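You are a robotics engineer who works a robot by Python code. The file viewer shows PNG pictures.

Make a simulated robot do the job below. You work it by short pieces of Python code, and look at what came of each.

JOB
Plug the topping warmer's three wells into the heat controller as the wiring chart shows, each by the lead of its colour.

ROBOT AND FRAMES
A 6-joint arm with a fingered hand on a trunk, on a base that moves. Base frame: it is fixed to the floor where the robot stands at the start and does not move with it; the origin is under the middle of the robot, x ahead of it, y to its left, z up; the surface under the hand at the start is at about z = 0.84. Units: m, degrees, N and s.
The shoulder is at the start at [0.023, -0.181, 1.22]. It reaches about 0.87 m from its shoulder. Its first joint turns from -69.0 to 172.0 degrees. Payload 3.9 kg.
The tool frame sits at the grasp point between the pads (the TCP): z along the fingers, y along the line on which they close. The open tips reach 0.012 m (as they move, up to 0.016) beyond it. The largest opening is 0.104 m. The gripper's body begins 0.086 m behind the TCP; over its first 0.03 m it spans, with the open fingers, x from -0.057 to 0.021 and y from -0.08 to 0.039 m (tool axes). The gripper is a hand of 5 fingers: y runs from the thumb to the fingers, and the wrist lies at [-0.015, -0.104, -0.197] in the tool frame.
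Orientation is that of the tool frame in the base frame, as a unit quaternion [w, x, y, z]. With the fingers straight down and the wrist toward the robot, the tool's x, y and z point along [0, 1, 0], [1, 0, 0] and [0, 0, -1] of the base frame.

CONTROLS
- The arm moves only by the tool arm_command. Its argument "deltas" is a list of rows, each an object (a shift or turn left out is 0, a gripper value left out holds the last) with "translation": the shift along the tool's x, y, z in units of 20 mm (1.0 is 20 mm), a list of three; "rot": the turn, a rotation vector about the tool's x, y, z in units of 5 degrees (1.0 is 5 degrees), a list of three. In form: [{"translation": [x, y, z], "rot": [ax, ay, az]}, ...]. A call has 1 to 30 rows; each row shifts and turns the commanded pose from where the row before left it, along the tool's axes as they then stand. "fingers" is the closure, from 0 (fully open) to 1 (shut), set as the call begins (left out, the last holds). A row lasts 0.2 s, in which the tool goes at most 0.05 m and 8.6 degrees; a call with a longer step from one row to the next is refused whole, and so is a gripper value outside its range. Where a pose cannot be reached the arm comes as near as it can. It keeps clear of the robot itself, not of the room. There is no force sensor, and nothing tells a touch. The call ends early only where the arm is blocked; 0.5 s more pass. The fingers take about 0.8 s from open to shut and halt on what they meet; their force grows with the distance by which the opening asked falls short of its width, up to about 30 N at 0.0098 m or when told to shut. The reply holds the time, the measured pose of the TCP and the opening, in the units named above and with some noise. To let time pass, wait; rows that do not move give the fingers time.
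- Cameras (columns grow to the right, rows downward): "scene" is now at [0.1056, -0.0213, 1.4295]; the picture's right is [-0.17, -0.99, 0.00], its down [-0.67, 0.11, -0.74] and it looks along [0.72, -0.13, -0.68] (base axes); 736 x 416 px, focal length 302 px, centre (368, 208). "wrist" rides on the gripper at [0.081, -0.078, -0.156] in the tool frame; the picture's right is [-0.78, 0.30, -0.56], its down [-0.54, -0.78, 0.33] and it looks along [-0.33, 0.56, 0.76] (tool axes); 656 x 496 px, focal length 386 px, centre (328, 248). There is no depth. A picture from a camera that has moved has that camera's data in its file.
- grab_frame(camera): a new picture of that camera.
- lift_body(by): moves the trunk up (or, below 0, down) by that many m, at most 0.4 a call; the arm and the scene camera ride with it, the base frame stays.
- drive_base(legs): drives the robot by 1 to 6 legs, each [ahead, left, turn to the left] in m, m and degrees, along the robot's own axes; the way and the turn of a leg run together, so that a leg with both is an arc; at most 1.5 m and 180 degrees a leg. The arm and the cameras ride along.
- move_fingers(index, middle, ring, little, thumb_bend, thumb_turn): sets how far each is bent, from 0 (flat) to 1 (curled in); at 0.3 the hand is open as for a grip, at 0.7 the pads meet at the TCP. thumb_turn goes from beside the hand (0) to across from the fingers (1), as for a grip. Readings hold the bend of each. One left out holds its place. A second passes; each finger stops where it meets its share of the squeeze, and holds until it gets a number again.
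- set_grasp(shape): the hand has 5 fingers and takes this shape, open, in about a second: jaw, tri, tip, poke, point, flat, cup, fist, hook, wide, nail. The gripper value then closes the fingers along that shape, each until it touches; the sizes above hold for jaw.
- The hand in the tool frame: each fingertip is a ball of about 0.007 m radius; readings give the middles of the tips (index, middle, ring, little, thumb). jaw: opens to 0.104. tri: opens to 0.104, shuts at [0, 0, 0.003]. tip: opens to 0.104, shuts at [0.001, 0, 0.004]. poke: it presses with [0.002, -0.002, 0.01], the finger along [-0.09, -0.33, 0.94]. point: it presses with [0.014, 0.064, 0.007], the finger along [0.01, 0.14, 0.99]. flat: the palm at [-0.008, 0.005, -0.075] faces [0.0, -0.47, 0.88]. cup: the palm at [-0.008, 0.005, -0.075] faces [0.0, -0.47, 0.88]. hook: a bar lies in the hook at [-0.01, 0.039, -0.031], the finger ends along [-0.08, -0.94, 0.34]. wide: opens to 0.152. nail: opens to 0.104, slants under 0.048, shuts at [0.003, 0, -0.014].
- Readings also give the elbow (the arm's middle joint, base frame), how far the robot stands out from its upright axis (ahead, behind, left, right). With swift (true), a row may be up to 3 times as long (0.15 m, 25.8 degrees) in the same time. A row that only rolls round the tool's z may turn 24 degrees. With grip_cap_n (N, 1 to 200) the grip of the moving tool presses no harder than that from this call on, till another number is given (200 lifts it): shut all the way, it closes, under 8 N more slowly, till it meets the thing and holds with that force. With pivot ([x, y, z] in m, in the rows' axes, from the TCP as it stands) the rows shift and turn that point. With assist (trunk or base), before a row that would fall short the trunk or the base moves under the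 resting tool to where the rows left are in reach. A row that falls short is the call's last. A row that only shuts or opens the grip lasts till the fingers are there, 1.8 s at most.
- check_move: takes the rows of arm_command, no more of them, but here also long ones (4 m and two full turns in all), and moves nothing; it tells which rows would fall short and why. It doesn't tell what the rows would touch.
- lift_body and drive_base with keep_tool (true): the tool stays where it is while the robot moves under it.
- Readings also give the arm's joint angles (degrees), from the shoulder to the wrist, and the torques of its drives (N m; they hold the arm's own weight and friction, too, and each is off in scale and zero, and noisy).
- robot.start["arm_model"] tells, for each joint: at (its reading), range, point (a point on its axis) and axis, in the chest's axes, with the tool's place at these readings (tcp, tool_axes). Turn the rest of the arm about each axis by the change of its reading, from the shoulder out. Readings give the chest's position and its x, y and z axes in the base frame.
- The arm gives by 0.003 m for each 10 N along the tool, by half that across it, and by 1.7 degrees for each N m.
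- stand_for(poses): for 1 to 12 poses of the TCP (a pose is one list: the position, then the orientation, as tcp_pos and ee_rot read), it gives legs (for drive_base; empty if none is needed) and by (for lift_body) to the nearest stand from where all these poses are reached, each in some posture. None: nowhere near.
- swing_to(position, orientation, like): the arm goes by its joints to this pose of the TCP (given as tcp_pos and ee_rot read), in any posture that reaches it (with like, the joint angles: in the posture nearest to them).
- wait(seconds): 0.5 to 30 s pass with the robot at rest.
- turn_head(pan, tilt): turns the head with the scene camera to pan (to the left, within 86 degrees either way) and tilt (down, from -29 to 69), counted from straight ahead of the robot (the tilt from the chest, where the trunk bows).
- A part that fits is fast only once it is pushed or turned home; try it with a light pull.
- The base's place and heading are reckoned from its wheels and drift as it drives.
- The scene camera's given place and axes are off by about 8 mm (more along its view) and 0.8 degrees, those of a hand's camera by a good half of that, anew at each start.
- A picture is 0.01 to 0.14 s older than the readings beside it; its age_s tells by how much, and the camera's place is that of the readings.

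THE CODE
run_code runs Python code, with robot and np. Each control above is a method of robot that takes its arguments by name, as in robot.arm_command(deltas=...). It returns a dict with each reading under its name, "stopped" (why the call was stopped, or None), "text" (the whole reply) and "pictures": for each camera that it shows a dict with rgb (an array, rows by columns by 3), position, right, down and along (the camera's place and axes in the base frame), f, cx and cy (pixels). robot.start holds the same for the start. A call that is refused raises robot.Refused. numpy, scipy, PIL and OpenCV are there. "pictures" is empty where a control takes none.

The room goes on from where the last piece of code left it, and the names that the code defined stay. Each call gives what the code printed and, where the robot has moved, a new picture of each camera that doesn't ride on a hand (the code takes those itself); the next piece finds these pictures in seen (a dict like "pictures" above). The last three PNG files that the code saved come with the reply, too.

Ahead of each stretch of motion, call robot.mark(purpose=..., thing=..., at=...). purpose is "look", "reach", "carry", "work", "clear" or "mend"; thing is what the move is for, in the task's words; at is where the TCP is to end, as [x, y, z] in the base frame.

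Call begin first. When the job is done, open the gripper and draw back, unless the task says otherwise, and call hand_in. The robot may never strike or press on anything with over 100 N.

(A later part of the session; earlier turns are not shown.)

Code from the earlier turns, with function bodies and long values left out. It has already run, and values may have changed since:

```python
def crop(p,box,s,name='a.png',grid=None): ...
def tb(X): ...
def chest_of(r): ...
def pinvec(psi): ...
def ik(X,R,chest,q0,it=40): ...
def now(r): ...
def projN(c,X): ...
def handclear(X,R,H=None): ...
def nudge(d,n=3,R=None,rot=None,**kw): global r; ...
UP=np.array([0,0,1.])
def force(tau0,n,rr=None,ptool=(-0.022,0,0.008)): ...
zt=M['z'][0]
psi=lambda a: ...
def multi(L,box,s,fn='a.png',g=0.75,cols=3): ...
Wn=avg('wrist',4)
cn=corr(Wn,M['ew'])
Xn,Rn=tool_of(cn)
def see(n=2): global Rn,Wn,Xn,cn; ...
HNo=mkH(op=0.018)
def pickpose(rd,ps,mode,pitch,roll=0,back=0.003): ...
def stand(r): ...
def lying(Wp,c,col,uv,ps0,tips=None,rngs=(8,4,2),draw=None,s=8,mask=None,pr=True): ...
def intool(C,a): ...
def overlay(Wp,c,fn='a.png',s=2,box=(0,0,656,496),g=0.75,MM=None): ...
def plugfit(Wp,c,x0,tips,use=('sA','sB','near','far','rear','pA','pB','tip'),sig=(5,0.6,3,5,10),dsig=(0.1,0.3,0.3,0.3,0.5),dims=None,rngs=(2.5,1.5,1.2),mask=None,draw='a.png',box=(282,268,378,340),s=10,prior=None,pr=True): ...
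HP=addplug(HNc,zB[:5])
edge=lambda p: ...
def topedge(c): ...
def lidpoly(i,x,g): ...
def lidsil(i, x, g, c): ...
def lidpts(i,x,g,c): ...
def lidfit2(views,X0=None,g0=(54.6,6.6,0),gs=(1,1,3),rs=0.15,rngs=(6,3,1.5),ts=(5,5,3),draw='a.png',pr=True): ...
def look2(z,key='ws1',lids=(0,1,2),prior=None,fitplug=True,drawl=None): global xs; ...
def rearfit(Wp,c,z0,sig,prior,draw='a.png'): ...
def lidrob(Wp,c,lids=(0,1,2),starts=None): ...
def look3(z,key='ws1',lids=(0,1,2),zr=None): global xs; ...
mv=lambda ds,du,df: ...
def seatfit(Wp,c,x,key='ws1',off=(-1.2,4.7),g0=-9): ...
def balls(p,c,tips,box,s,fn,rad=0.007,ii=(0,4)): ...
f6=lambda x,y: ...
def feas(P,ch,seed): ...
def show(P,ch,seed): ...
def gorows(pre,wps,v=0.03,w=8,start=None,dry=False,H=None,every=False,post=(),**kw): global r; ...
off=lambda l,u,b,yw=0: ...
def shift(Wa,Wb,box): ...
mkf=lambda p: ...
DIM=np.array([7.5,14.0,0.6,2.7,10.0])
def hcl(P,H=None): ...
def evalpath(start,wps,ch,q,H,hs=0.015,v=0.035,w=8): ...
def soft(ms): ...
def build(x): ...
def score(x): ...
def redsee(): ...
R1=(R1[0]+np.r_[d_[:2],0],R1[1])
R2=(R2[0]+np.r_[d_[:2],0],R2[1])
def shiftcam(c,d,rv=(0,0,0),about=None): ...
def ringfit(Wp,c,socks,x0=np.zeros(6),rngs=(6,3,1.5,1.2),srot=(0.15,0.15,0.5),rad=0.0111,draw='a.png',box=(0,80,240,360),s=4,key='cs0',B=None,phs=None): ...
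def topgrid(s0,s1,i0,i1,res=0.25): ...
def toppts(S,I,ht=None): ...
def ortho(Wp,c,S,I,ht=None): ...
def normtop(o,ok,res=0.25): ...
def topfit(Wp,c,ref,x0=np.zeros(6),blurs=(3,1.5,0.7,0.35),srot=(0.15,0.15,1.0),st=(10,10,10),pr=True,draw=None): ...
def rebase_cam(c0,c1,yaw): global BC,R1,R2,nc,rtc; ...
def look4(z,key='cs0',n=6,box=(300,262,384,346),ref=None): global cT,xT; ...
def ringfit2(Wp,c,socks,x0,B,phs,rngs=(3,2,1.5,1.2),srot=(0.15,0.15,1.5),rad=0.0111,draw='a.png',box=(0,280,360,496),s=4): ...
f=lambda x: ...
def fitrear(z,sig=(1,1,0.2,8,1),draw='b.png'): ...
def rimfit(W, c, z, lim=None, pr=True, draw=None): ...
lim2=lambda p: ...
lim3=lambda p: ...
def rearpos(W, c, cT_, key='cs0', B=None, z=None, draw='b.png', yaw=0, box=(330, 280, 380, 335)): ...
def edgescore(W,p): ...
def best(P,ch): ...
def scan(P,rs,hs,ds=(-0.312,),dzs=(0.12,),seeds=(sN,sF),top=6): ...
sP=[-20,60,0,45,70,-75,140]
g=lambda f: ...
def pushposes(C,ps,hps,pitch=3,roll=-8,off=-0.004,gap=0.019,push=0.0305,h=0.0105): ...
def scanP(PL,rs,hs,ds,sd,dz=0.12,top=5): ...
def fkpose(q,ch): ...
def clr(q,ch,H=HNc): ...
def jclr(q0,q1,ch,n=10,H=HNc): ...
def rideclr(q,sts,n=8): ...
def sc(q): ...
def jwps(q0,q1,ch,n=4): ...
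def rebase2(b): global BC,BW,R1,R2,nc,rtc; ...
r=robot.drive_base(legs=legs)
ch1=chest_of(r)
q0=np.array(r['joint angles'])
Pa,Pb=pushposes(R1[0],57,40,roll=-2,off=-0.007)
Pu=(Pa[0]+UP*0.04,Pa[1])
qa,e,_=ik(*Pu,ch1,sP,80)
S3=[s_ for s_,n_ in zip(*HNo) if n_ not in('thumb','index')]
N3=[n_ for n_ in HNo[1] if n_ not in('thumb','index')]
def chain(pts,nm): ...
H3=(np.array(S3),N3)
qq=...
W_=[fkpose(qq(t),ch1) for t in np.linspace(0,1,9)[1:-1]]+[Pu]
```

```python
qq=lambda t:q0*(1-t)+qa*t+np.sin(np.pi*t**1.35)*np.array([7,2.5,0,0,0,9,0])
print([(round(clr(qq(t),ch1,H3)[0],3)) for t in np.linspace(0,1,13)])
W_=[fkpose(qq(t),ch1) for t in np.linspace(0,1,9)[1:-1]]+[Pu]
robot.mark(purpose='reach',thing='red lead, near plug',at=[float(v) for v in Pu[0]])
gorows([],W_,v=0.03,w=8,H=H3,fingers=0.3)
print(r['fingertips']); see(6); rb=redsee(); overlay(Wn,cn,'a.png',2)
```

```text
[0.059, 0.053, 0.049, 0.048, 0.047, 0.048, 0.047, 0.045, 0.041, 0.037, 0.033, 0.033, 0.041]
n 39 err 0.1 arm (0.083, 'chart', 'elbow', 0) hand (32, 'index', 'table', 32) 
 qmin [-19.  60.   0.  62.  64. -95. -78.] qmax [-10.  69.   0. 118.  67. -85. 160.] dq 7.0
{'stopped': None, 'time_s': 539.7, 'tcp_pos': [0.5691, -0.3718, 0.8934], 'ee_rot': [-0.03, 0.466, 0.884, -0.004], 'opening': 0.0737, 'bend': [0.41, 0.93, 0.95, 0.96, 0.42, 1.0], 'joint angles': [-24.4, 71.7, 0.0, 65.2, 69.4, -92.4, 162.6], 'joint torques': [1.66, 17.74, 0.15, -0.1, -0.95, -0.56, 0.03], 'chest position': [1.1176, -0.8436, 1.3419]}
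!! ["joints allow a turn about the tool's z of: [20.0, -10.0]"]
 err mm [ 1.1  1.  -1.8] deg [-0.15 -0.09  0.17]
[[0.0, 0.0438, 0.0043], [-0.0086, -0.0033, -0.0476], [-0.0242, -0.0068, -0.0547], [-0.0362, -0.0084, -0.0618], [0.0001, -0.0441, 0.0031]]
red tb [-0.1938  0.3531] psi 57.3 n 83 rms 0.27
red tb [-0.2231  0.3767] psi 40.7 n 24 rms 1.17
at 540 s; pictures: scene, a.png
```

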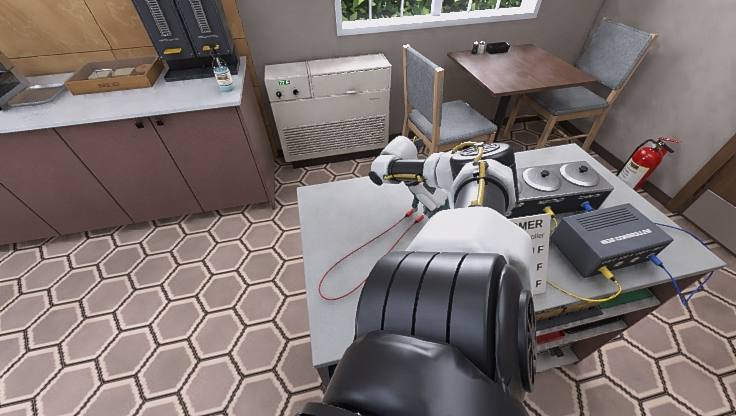

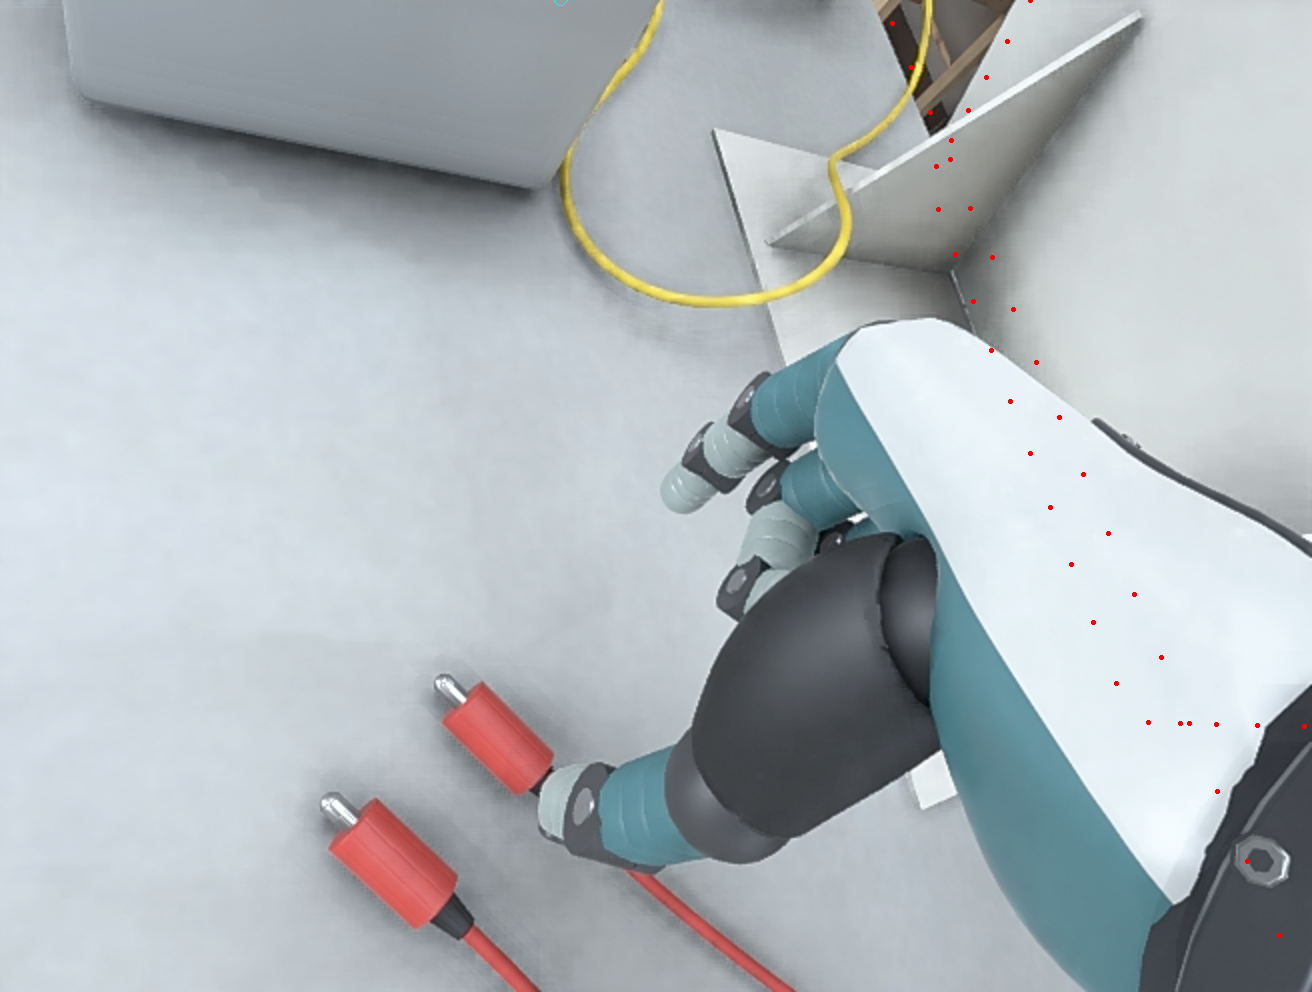

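```python
ra=[lying(Wn,cn,'red',(249,369),57,rngs=(8,4,2),draw='a.png'),lying(Wn,cn,'red',(197,432),57,rngs=(8,4,2),draw='b.png')]
dv=np.mean([b[0]-m[0] for b,m in zip(ra,(R1,R2))],0); print(dv.round(4))
rebase2([-dv[0],-dv[1],0]); R1,R2=ra; print(stand(r),tb(R1[0]),tb(R2[0]))
ch1=chest_of(r); q0=np.array(r['joint angles'])
for push in (0.026,0.032,0.038):
    r1n=tb(R1[0]+pinvec(147)*push); print(push,r1n.round(3),[show(pickpose(r1n,ps,'A',5,-4),ch1,sP) for ps in (60,55,50,42,35)])
for hps,ro in ((40,-2),(35,0)):
    Pa,Pb=pushposes(R1[0],57,hps,roll=ro,off=-0.007,push=0.036); print(hps,ro,[show(P,ch1,sP) for P in (Pa,Pb)],handclear(*Pb,H3))
```

```text
red tb [-0.1938  0.3531] psi 57.3 n 83 rms 0.27
red tb [-0.214   0.3841] psi 57.3 n 94 rms 0.37
[-0.0077  0.0046 -0.    ]
(np.float64(-0.514), np.float64(-0.325), np.float64(55.2)) [-0.1961  0.3444] [-0.2163  0.3754]
0.026 [-0.182  0.323] ['x5', ([19, 52, 0, 21, 34, -91, 152], 0.051), ([5, 55, 0, 37, 43, -94, 156], 0.031), ([-5, 57, 0, 49, 47, -92, 156], 0.025), ([-12, 58, 0, 56, 49, -90, 154], 0.028)]
0.032 [-0.179  0.318] ['x7', ([9, 54, 0, 33, 43, -94, 157], 0.035), ([1, 56, 0, 42, 47, -94, 158], 0.028), ([-8, 58, 0, 51, 50, -92, 157], 0.027), ([-15, 59, 0, 58, 51, -89, 156], 0.032)]
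0.038 [-0.175  0.313] [([15, 54, 0, 24, 40, -93, 157], 0.045), ([3, 56, 0, 38, 47, -95, 160], 0.03), ([-3, 57, 0, 45, 50, -94, 160], 0.028), ([-12, 59, 0, 54, 53, -91, 159], 0.031), ([-18, 61, 0, 60, 54, -88, 158], 0.035)]
40 -2 [([0, 57, 0, 43, 44, -95, 148], 0.038), ([-22, 65, 0, 60, 62, -90, 159], 0.058)] {'camera': ('table', 157), 'flange': ('table', 120), 'index': ('table', 1), 'little': ('table', 54), 'middle': ('table', 42), 'palm': ('chart', 82), 'ring': ('table', 46), 'thumb': ('table', 3)}
35 0 [([1, 56, 0, 44, 40, -95, 145], 0.035), ([-21, 64, 0, 60, 58, -91, 156], 0.053)] {'camera': ('table', 156), 'flange': ('table', 120), 'index': ('table', 4), 'little': ('table', 55), 'middle': ('table', 43), 'palm': ('table', 85), 'ring': ('table', 48), 'thumb': ('table', 3)}
at 540 s; pictures: a.png, b.png
```

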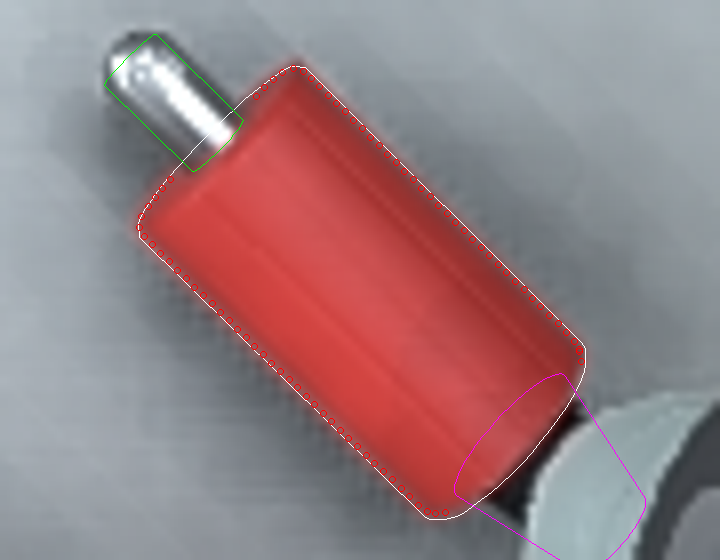

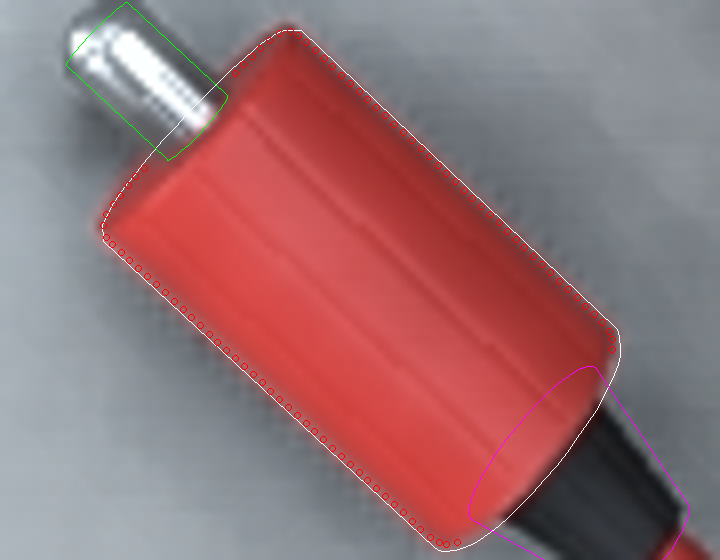

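```python
Pa,Pb=pushposes(R1[0],57.3,38,roll=0,off=-0.006,push=0.036)
robot.mark(purpose='reach',thing='red lead, near plug: thumb between the two plugs',at=[float(v) for v in Pa[0]])
gorows([],[(Pa[0]+UP*0.018,Pa[1]),Pa],v=0.012,w=5,H=H3)
see(6); T_=Xn+Rn@np.array(r['fingertips'][4])
def lay(P,**k):
    return lying(Wn,cn,'red',projN(cn,P[0][None])[0],psi(P[1]),**k)
def thumbmask(p):
    return np.min([np.linalg.norm(p-projN(cn,(Xn+Rn@(np.array(r['fingertips'][4])+np.array(o)))[None])[0],axis=1)-rad for o,rad in (((0,0,0),20),((0,-0.005,-0.01),24),((0,-0.01,-0.02),30))],axis=0)<0
ra=[lay(R1,mask=thumbmask,rngs=(6,4,2)),lay(R2,mask=thumbmask,rngs=(6,4,2))]
print('thumb rel r1 along, across, h',np.round([(T_-ra[0][0])@pinvec(57.3),(T_-ra[0][0])@pinvec(147.3),T_[2]-zt],4))
crop(Wn,(130,250,400,496),4,'a.png')
```

```text
n 6 err 0.0 arm (0.037, 'chart', 'fore', 6) hand (3, 'thumb', 'table', 6) 
 qmin [-21.  56.   0.  40.  38. -98. 145.] qmax [  4.  70.   0.  63.  66. -94. 160.] dq 8.0
{'stopped': None, 'time_s': 541.3, 'tcp_pos': [0.5561, -0.367, 0.8577], 'ee_rot': [-0.022, 0.453, 0.891, 0.011], 'opening': 0.0737, 'bend': [0.41, 0.93, 0.95, 0.96, 0.42, 1.0], 'joint angles': [1.7, 56.7, 0.0, 43.3, 40.6, -96.5, 146.8], 'joint torques': [3.36, 18.19, 0.14, 1.42, -1.27, -0.47, 0.06], 'chest position': [1.1173, -0.8441, 1.3419]}
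!! ["joints allow a turn about the tool's z of: [0.0, -50.0]"]
 err mm [-2.6 -0.8  1. ] deg [-0.16 -0.09 -0.19]
red tb [-0.1956  0.3439] psi 57.6 n 85 rms 0.28
red tb [-0.2157  0.3752] psi 57.2 n 96 rms 0.13
thumb rel r1 along, across, h [-0.0065 -0.0205  0.0119]
at 541 s; pictures: scene, a.png
```

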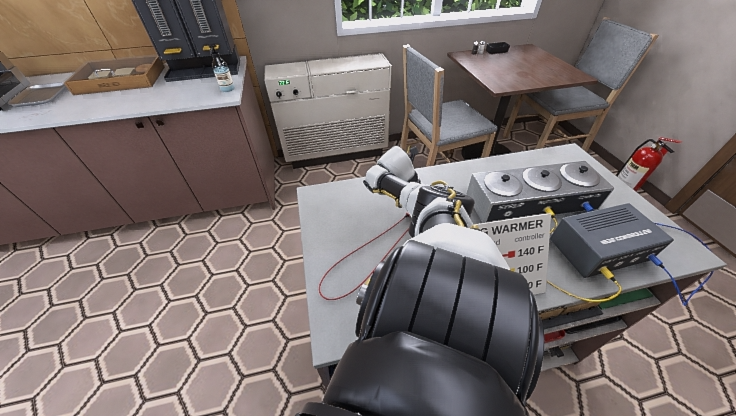

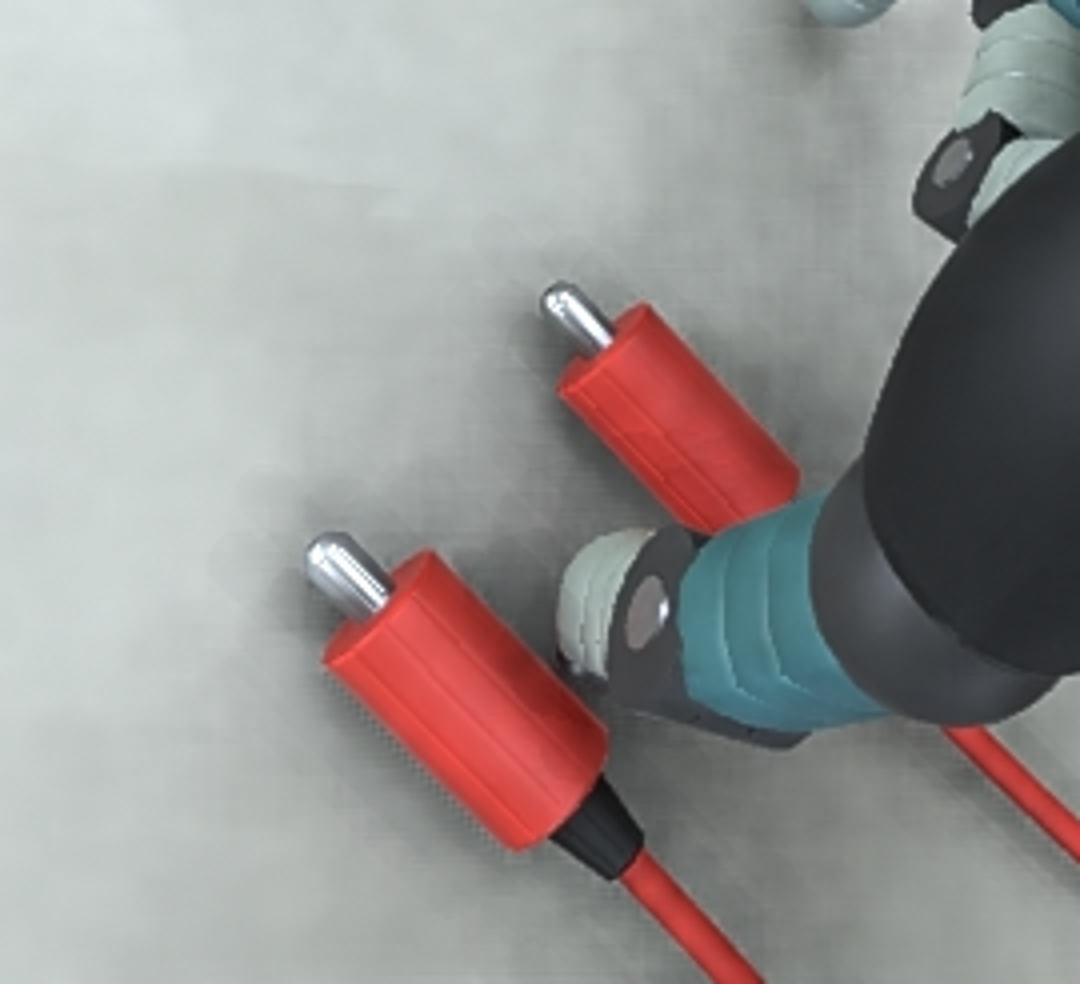

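```python
y_=pinvec(147.3)
robot.mark(purpose='work',thing='red lead, near plug: draw it clear of the other plug',at=[float(v) for v in Pb[0]])
nudge(y_*0.023-UP*0.002,n=4)
see(6); T_=Xn+Rn@np.array(r['fingertips'][4])
ra=[lay((R1[0]+y_*0.016,R1[1]),mask=thumbmask,rngs=(12,8,4,2)),lay(R2,mask=thumbmask,rngs=(6,4,2))]
print('thumb rel r1 along, across, h',np.round([(T_-ra[0][0])@ra[0][1],(T_-ra[0][0])@y_,T_[2]-zt],4))
crop(Wn,(130,250,400,496),4,'a.png')
```

```text
542.4 None 0.0737 [2.53, 18.2, 0.09, 0.47, -1.07, -0.54, 0.02] [0.0, 0.0438, 0.0043] [0.0001, -0.0441, 0.0031] []
red tb [-0.1864  0.3304] psi 62.3 n 70 rms 0.24
red tb [-0.2154  0.3767] psi 57.5 n 94 rms 0.25
thumb rel r1 along, across, h [-0.0063 -0.0138  0.0094]
at 543 s; pictures: scene, a.png
```

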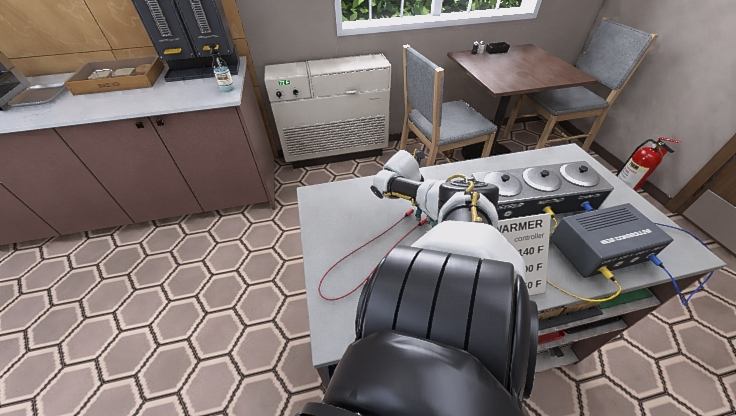

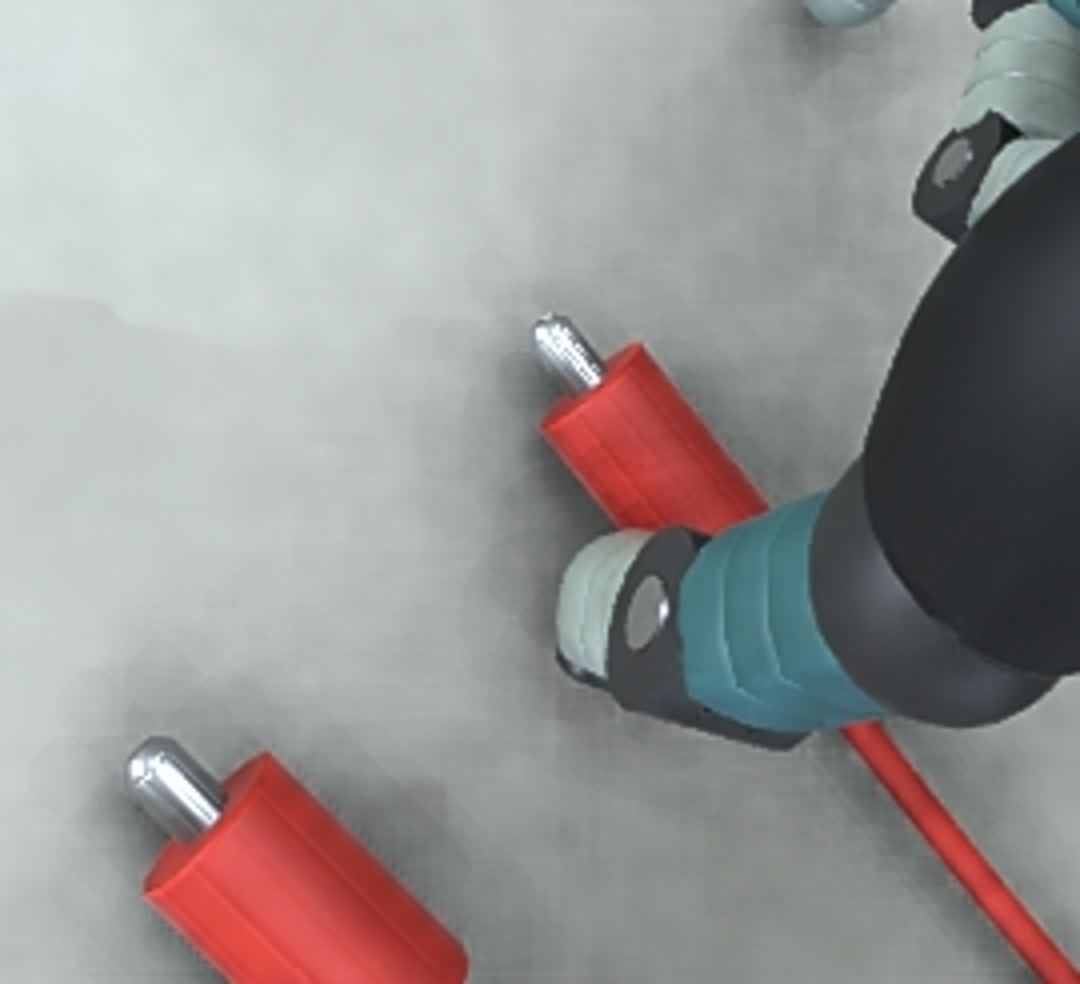

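```python
a_=ra[0][1]; y2_=np.cross(a_,UP); print(psi(y2_))
X,R=now(r)
rows=[{'translation':list(map(float,R.T@d/0.02))} for d in (-a_*0.007,-a_*0.007+y2_*0.003,y2_*0.006,y2_*0.006,y2_*0.005)]
r=robot.arm_command(deltas=rows); print(r['joint angles'])
see(6); T_=Xn+Rn@np.array(r['fingertips'][4])
rb=[lay((ra[0][0]+y2_*0.015,ra[0][1]),mask=thumbmask,rngs=(12,8,4,2))]
print('thumb rel r1 along, across, h',np.round([(T_-rb[0][0])@rb[0][1],(T_-rb[0][0])@y2_,T_[2]-zt],4),'separation',np.linalg.norm(rb[0][0]-R2[0]))
crop(Wn,(130,250,400,496),4,'a.png')
```

```text
152.3356684003211
[-27.6, 67.4, 0.0, 67.6, 65.0, -90.3, 164.2]
red tb [-0.1796  0.3187] psi 55.8 n 97 rms 0.31
thumb rel r1 along, across, h [-0.0225 -0.0066  0.0098] separation 0.06751700170653586
at 544 s; pictures: scene, a.png
```

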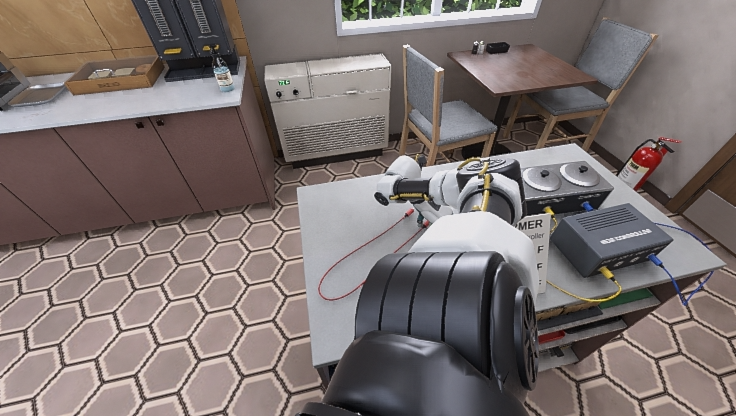

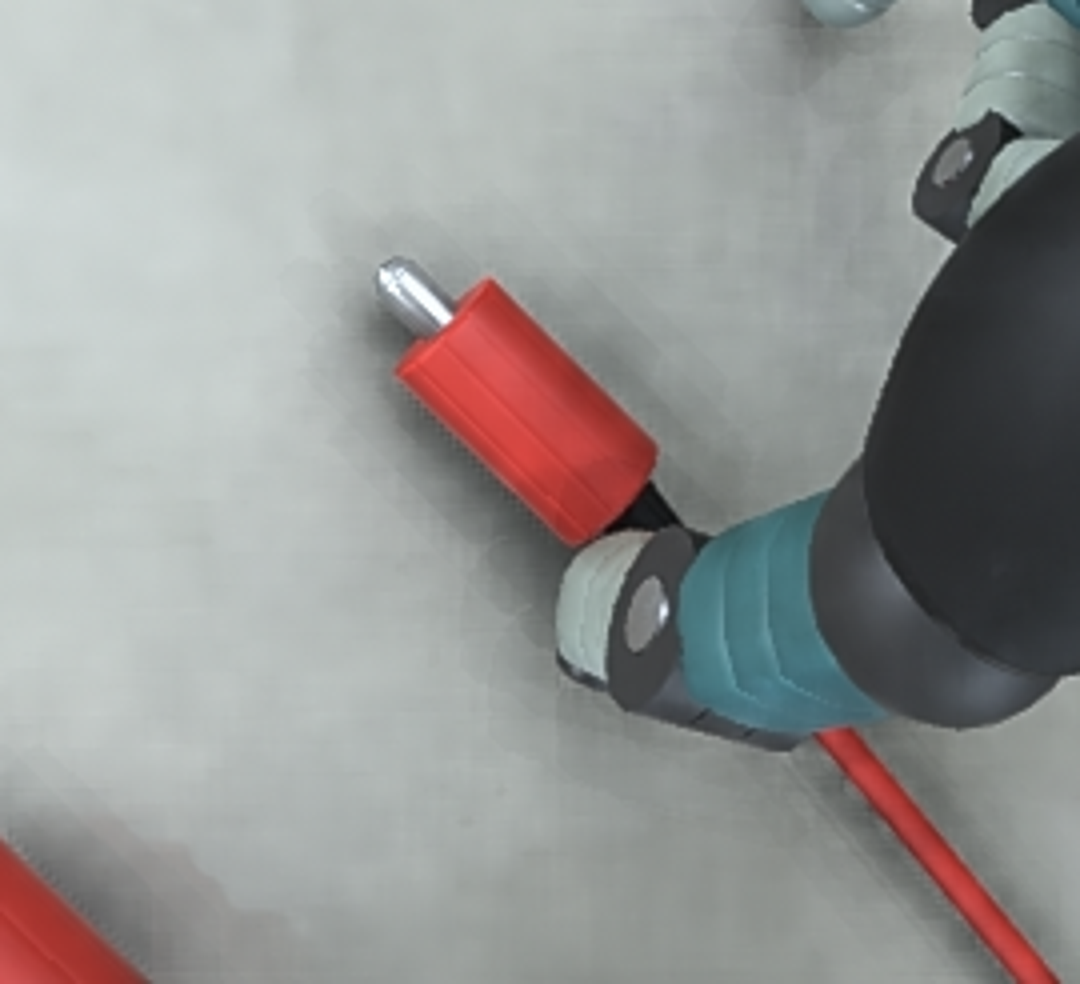

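```python
R1=rb[0]; ch1=chest_of(r)
for ps,pt,ro in ((55,8,-4),(53,8,-4),(53,9,-3),(50,8,-4)):
    P=pickpose(tb(R1[0]),ps,'A',pt,ro); print(ps,pt,ro,show(P,ch1,sP),show((P[0]+UP*0.022,P[1]),ch1,sP),show((P[0]+UP*0.05,P[1]),ch1,sP),round(P[0][2],4))
```

```text
55 8 -4 ([6, 54, 0, 37, 43, -94, 162], 0.03) ([-4, 59, 0, 48, 52, -97, 167], 0.043) x3 0.8351
53 8 -4 ([3, 55, 0, 40, 44, -94, 162], 0.027) ([-6, 59, 0, 50, 53, -96, 167], 0.044) x2 0.8351
53 9 -3 ([4, 54, 0, 39, 41, -94, 162], 0.026) ([-4, 58, 0, 49, 50, -97, 167], 0.04) x2 0.8351
50 8 -4 ([-1, 56, 0, 45, 46, -94, 162], 0.024) ([-9, 60, 0, 54, 54, -95, 167], 0.045) ([-19, 68, 0, 62, 65, -94, 172], 0.083) 0.8351
at 544 s; pictures: none, as the robot has not moved
```

```python
Pk=pickpose(tb(R1[0]),53,'A',7.5,-4); X,R=now(r)
Pk_up=(Pk[0]+UP*0.0225,Pk[1])
mid_=(X-y2_*0.012+UP*0.001,R)
robot.mark(purpose='reach',thing='red lead, near plug',at=[float(v) for v in Pk[0]])
gorows([],[mid_,Pk_up],v=0.012,w=5,H=H3)
see(6); rb=[lay(R1,rngs=(12,8,4,2))]; intool(*rb[0]); crop(Wn,(180,200,450,446),4,'a.png')
```

```text
n 7 err 0.0 arm (0.044, 'chart', 'fore', 4) hand (2, 'index', 'table', 6) 
 qmin [-24.  60.   0.  50.  53. -97. 159.] qmax [ -5.  65.   0.  65.  62. -92. 166.] dq 4.0
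{'stopped': None, 'time_s': 545.7, 'tcp_pos': [0.5709, -0.3756, 0.8567], 'ee_rot': [-0.072, 0.564, 0.822, 0.009], 'opening': 0.0737, 'bend': [0.41, 0.93, 0.95, 0.96, 0.42, 1.0], 'joint angles': [-9.0, 61.0, 0.0, 53.7, 56.1, -96.3, 168.8], 'joint torques': [2.17, 18.69, 0.18, 0.92, -0.98, -0.5, 0.04], 'chest position': [1.1188, -0.8441, 1.3418]}
!! ["joints allow a turn about the tool's z of: [20.0, -60.0]"]
 err mm [ 0.9 -0.2 -0.9] deg [-0.02 -0.21  0.05]
red tb [-0.1826  0.3228] psi 57.2 n 88 rms 0.27
plug in tool [ 4.4 -5.1  6. ] yaw 4.2 pit 7.3 TCP z 0.8546
at 546 s; pictures: scene, a.png
```

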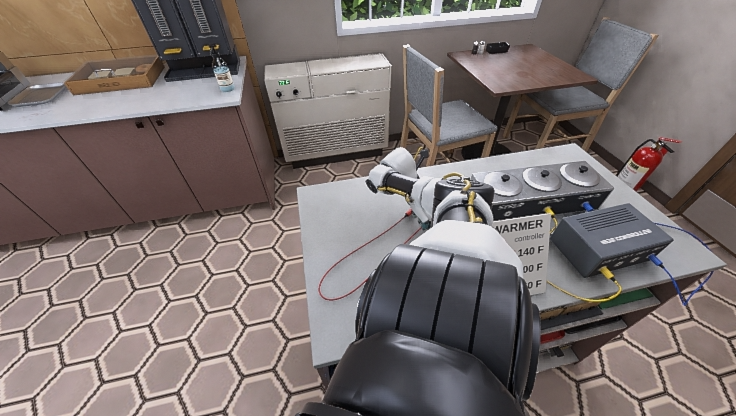

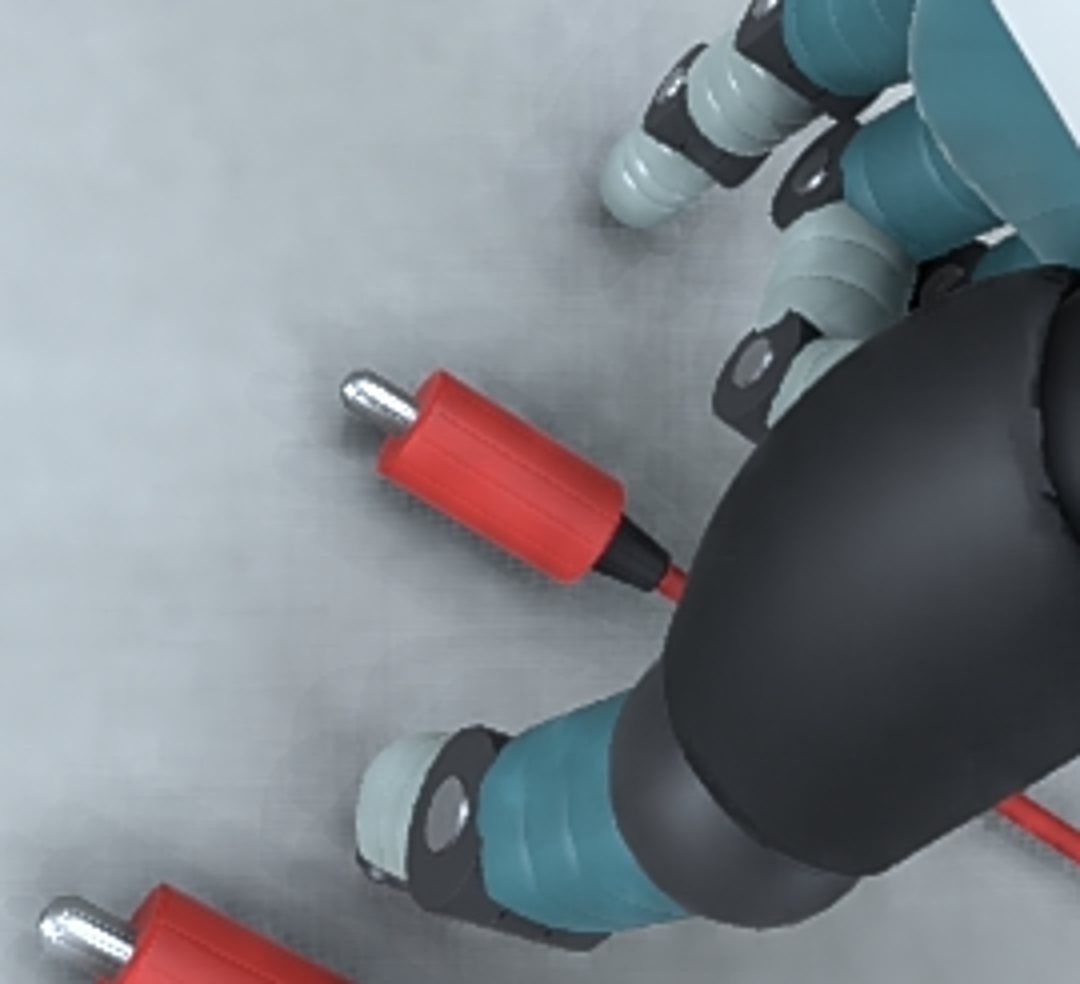

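```python
R1=rb[0]
Pk=pickpose(tb(R1[0]),53,'A',7.5,-4); print(show(Pk,ch1,sP), show((Pk[0]-UP*0.004,Pk[1]),ch1,sP))
d=Rn@np.array([0.0015,-0.005,0]); d[2]=0
rows=[{'translation':list(map(float,Rn.T@v/0.02))} for v in (d*0.5,d*0.5-UP*0.002,-UP*0.005,-UP*0.006,-UP*0.005,-UP*0.002)]
print(robot.check_move(deltas=rows)['text'])
r=robot.arm_command(deltas=rows,fingers=0.75); print(r['tcp_pos'],r['opening'],r['joint angles'],r['fingertips'],r['joint torques'])
see(6); Wk=Wn; rb=[lay(R1,rngs=(8,4,2),tips=r['fingertips'])]; intool(*rb[0]); crop(Wn,(180,200,450,446),4,'a.png')
```

```text
([7, 54, 0, 36, 41, -94, 159], 0.032) ([10, 53, 0, 33, 39, -93, 158], 0.032)
every row is in reach
fingertips at the last pose, as now bent (base frame): [[0.606, -0.359, 0.83], [0.571, -0.39, 0.884], [0.574, -0.407, 0.889], [0.578, -0.418, 0.894], [0.523, -0.392, 0.837]]
[0.5634, -0.375, 0.838] 0.0254 [2.7, 55.3, 0.0, 41.2, 44.5, -95.0, 161.6] [[0.0019, 0.0175, -0.0141], [-0.0078, -0.0038, -0.0471], [-0.0246, -0.0071, -0.0564], [-0.0362, -0.0084, -0.0618], [0.0023, -0.0211, -0.0155]] [3.49, 17.64, 0.08, 1.32, -1.17, -0.53, 0.02]
red tb [-0.1815  0.3237] psi 57.2 n 94 rms 0.37
plug in tool [  4.2  -1.3 -13.3] yaw 4.4 pit 7.3 TCP z 0.8358
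at 547 s; pictures: scene, a.png
```

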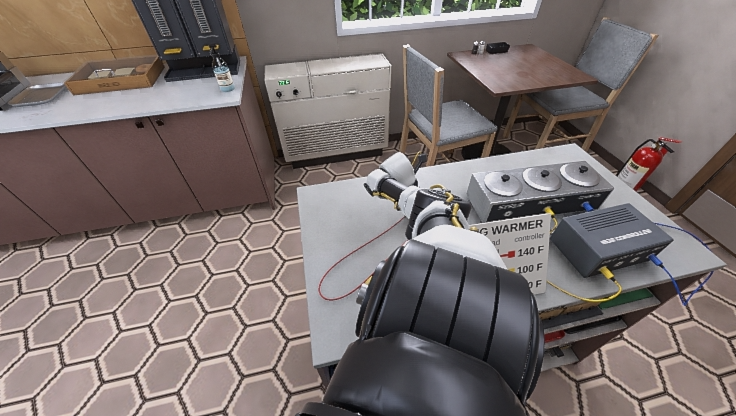

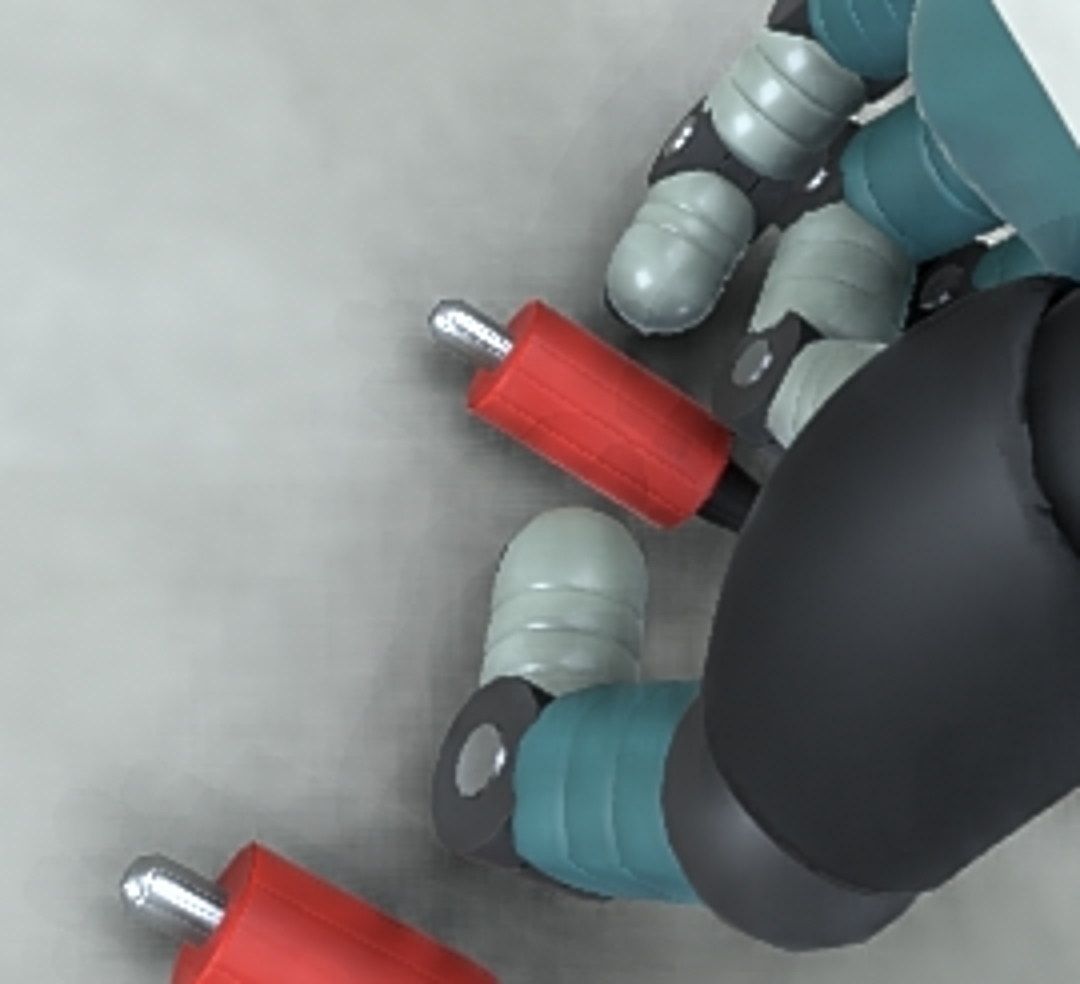

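```python
zf=plugfit(Wn,cn,[4.2,-1.3,-13.3,175.6,7.3],[[1,1,1]]*5,dims=DIM,dsig=[.005]*5,sig=(9,9,9,5,1),rngs=(3,2,1.5,1.2),box=(278,262,374,338),draw='b.png')
t0_=list(r['joint torques'])
nudge(-UP*0.0038-Rn[:,0]*0.001,n=2); see(6)
print('index',shift(Wk,Wn,(330,240,372,285)),'thumb',shift(Wk,Wn,(298,325,345,375)),'TCP z',Xn[2].round(4),r['tcp_pos']); force(t0_,-R1[1],ptool=(0,0,-0.007))
zf=plugfit(Wn,cn,zf[:5],[[1,1,1]]*5,dims=DIM,dsig=[.005]*5,sig=(9,9,9,5,1),rngs=(4,2,1.5,1.2),box=(278,262,374,338),draw='b.png')
multi([Wk,Wn],(270,220,400,400),4,'a.png')
```

```text
x [  1.99   0.84  -9.35 176.     6.7 ] dims [ 7.5 14.   0.6  2.7 10. ] sd [0.16 0.17 0.3  0.26 0.38] rms 0.36 tip [25.8  2.5 -6.5]
548.3 None 0.0273 [3.52, 16.96, 0.33, 1.05, -1.09, -0.22, -0.02] [0.0023, 0.0198, -0.0143] [0.0039, -0.0201, -0.015] []
index (array([ 0.73, -2.73], dtype=float32), 0.98) thumb (array([-1.3 , -1.79], dtype=float32), 0.966) TCP z 0.8326 [0.5651, -0.3771, 0.8338]
hand pushes: in 1.0 right -0.3 up -2.4 N sd [0.7 0.6 1.1]
x [  4.14   0.78 -12.48 175.76   6.3 ] dims [ 7.5 14.   0.6  2.7 10. ] sd [0.16 0.16 0.3  0.27 0.42] rms 0.36 tip [27.9  2.5 -9.9]
at 548 s; pictures: scene, b.png, a.png
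```

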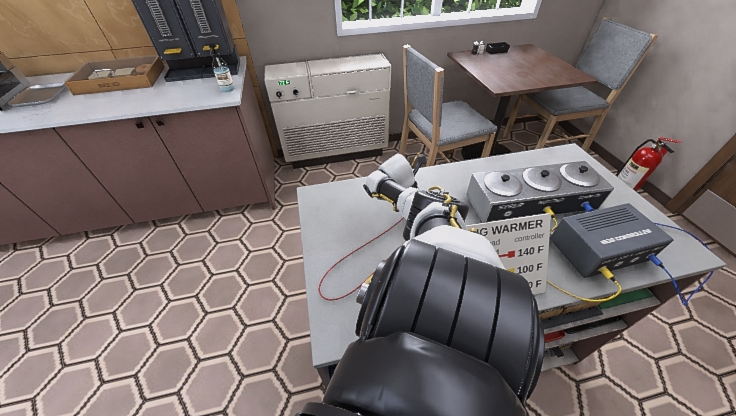

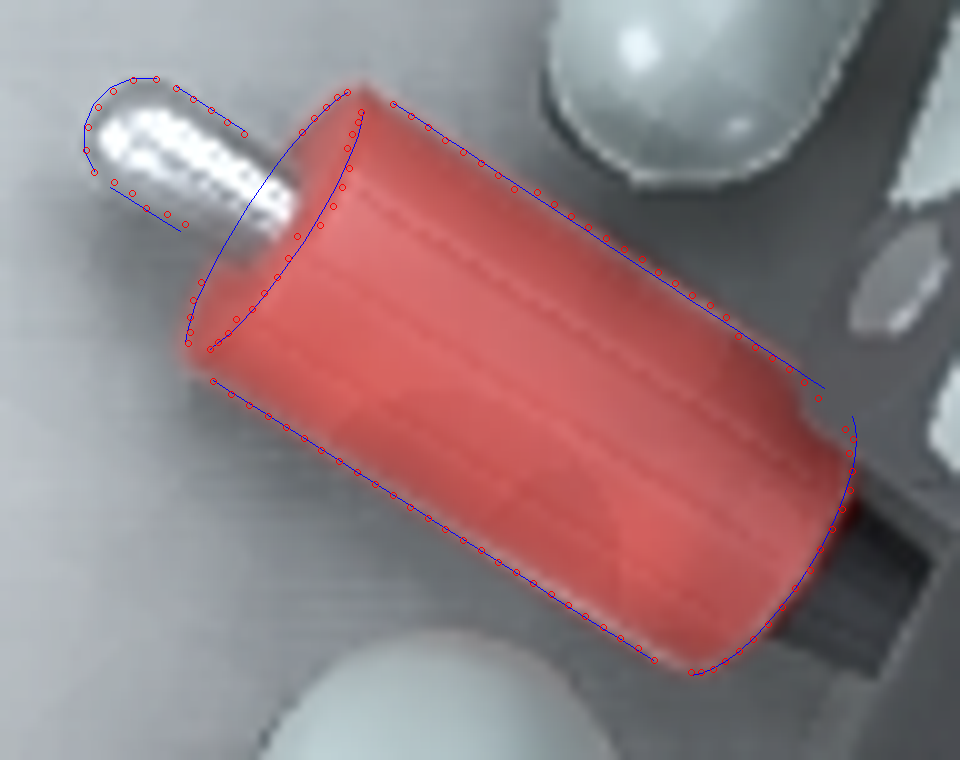

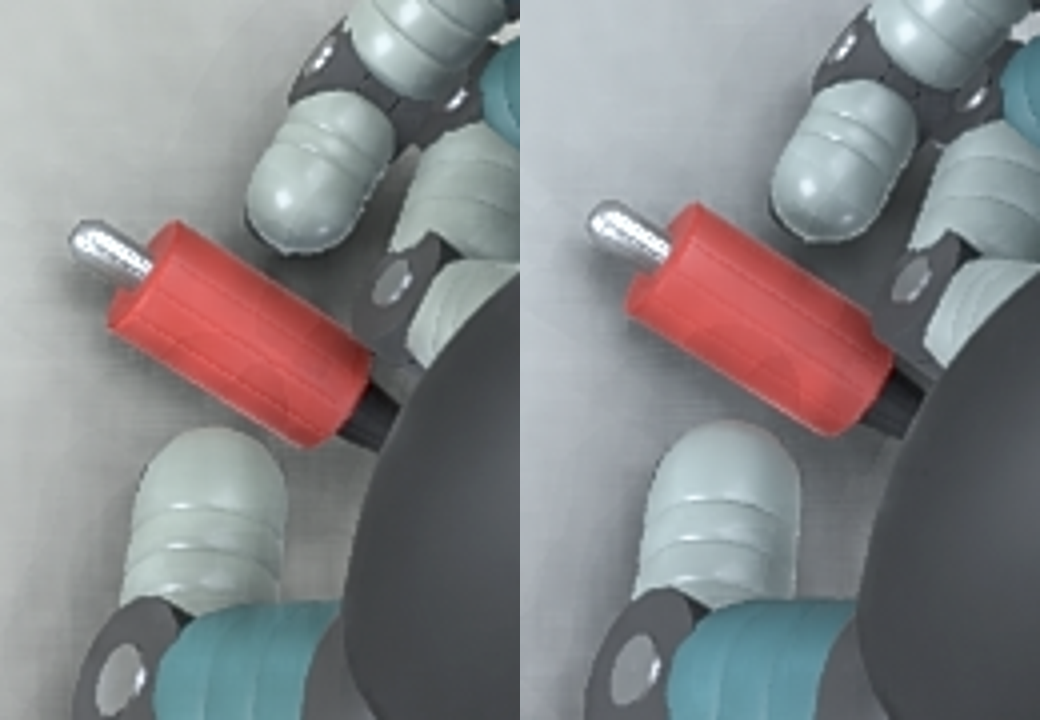

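```python
up_=list(map(float,Rn.T@(UP*0.001)/0.02))
r=robot.arm_command(deltas=[{},{},{'translation':up_},{'translation':up_},{}],fingers=1.0,grip_cap_n=12); print(r['opening'],r['fingertips'],r['joint angles'])
see(6); kwF=dict(dims=DIM,dsig=[.005]*5,sig=(9,9,9,8,10),rngs=(5,3,1.5,1.2),box=(278,262,374,338))
zR1=plugfit(Wn,cn,[4.1,0.3,-12,180,6],r['fingertips'],**kwF)
```

```text
0.009 [[0.0038, 0.01, -0.0144], [-0.0082, -0.0024, -0.0588], [-0.025, -0.0063, -0.0654], [-0.0371, -0.0053, -0.0707], [0.0034, -0.014, -0.0143]] [2.4, 55.1, 0.0, 41.5, 44.5, -94.9, 162.0]
x [  3.97  -0.19 -12.78 180.54  12.36] dims [ 7.5 14.   0.6  2.7 10. ] sd [0.18 0.2  0.33 0.29 0.46] rms 0.47 tip [27.4 -0.4 -7.6]
at 551 s; pictures: scene, a.png
```

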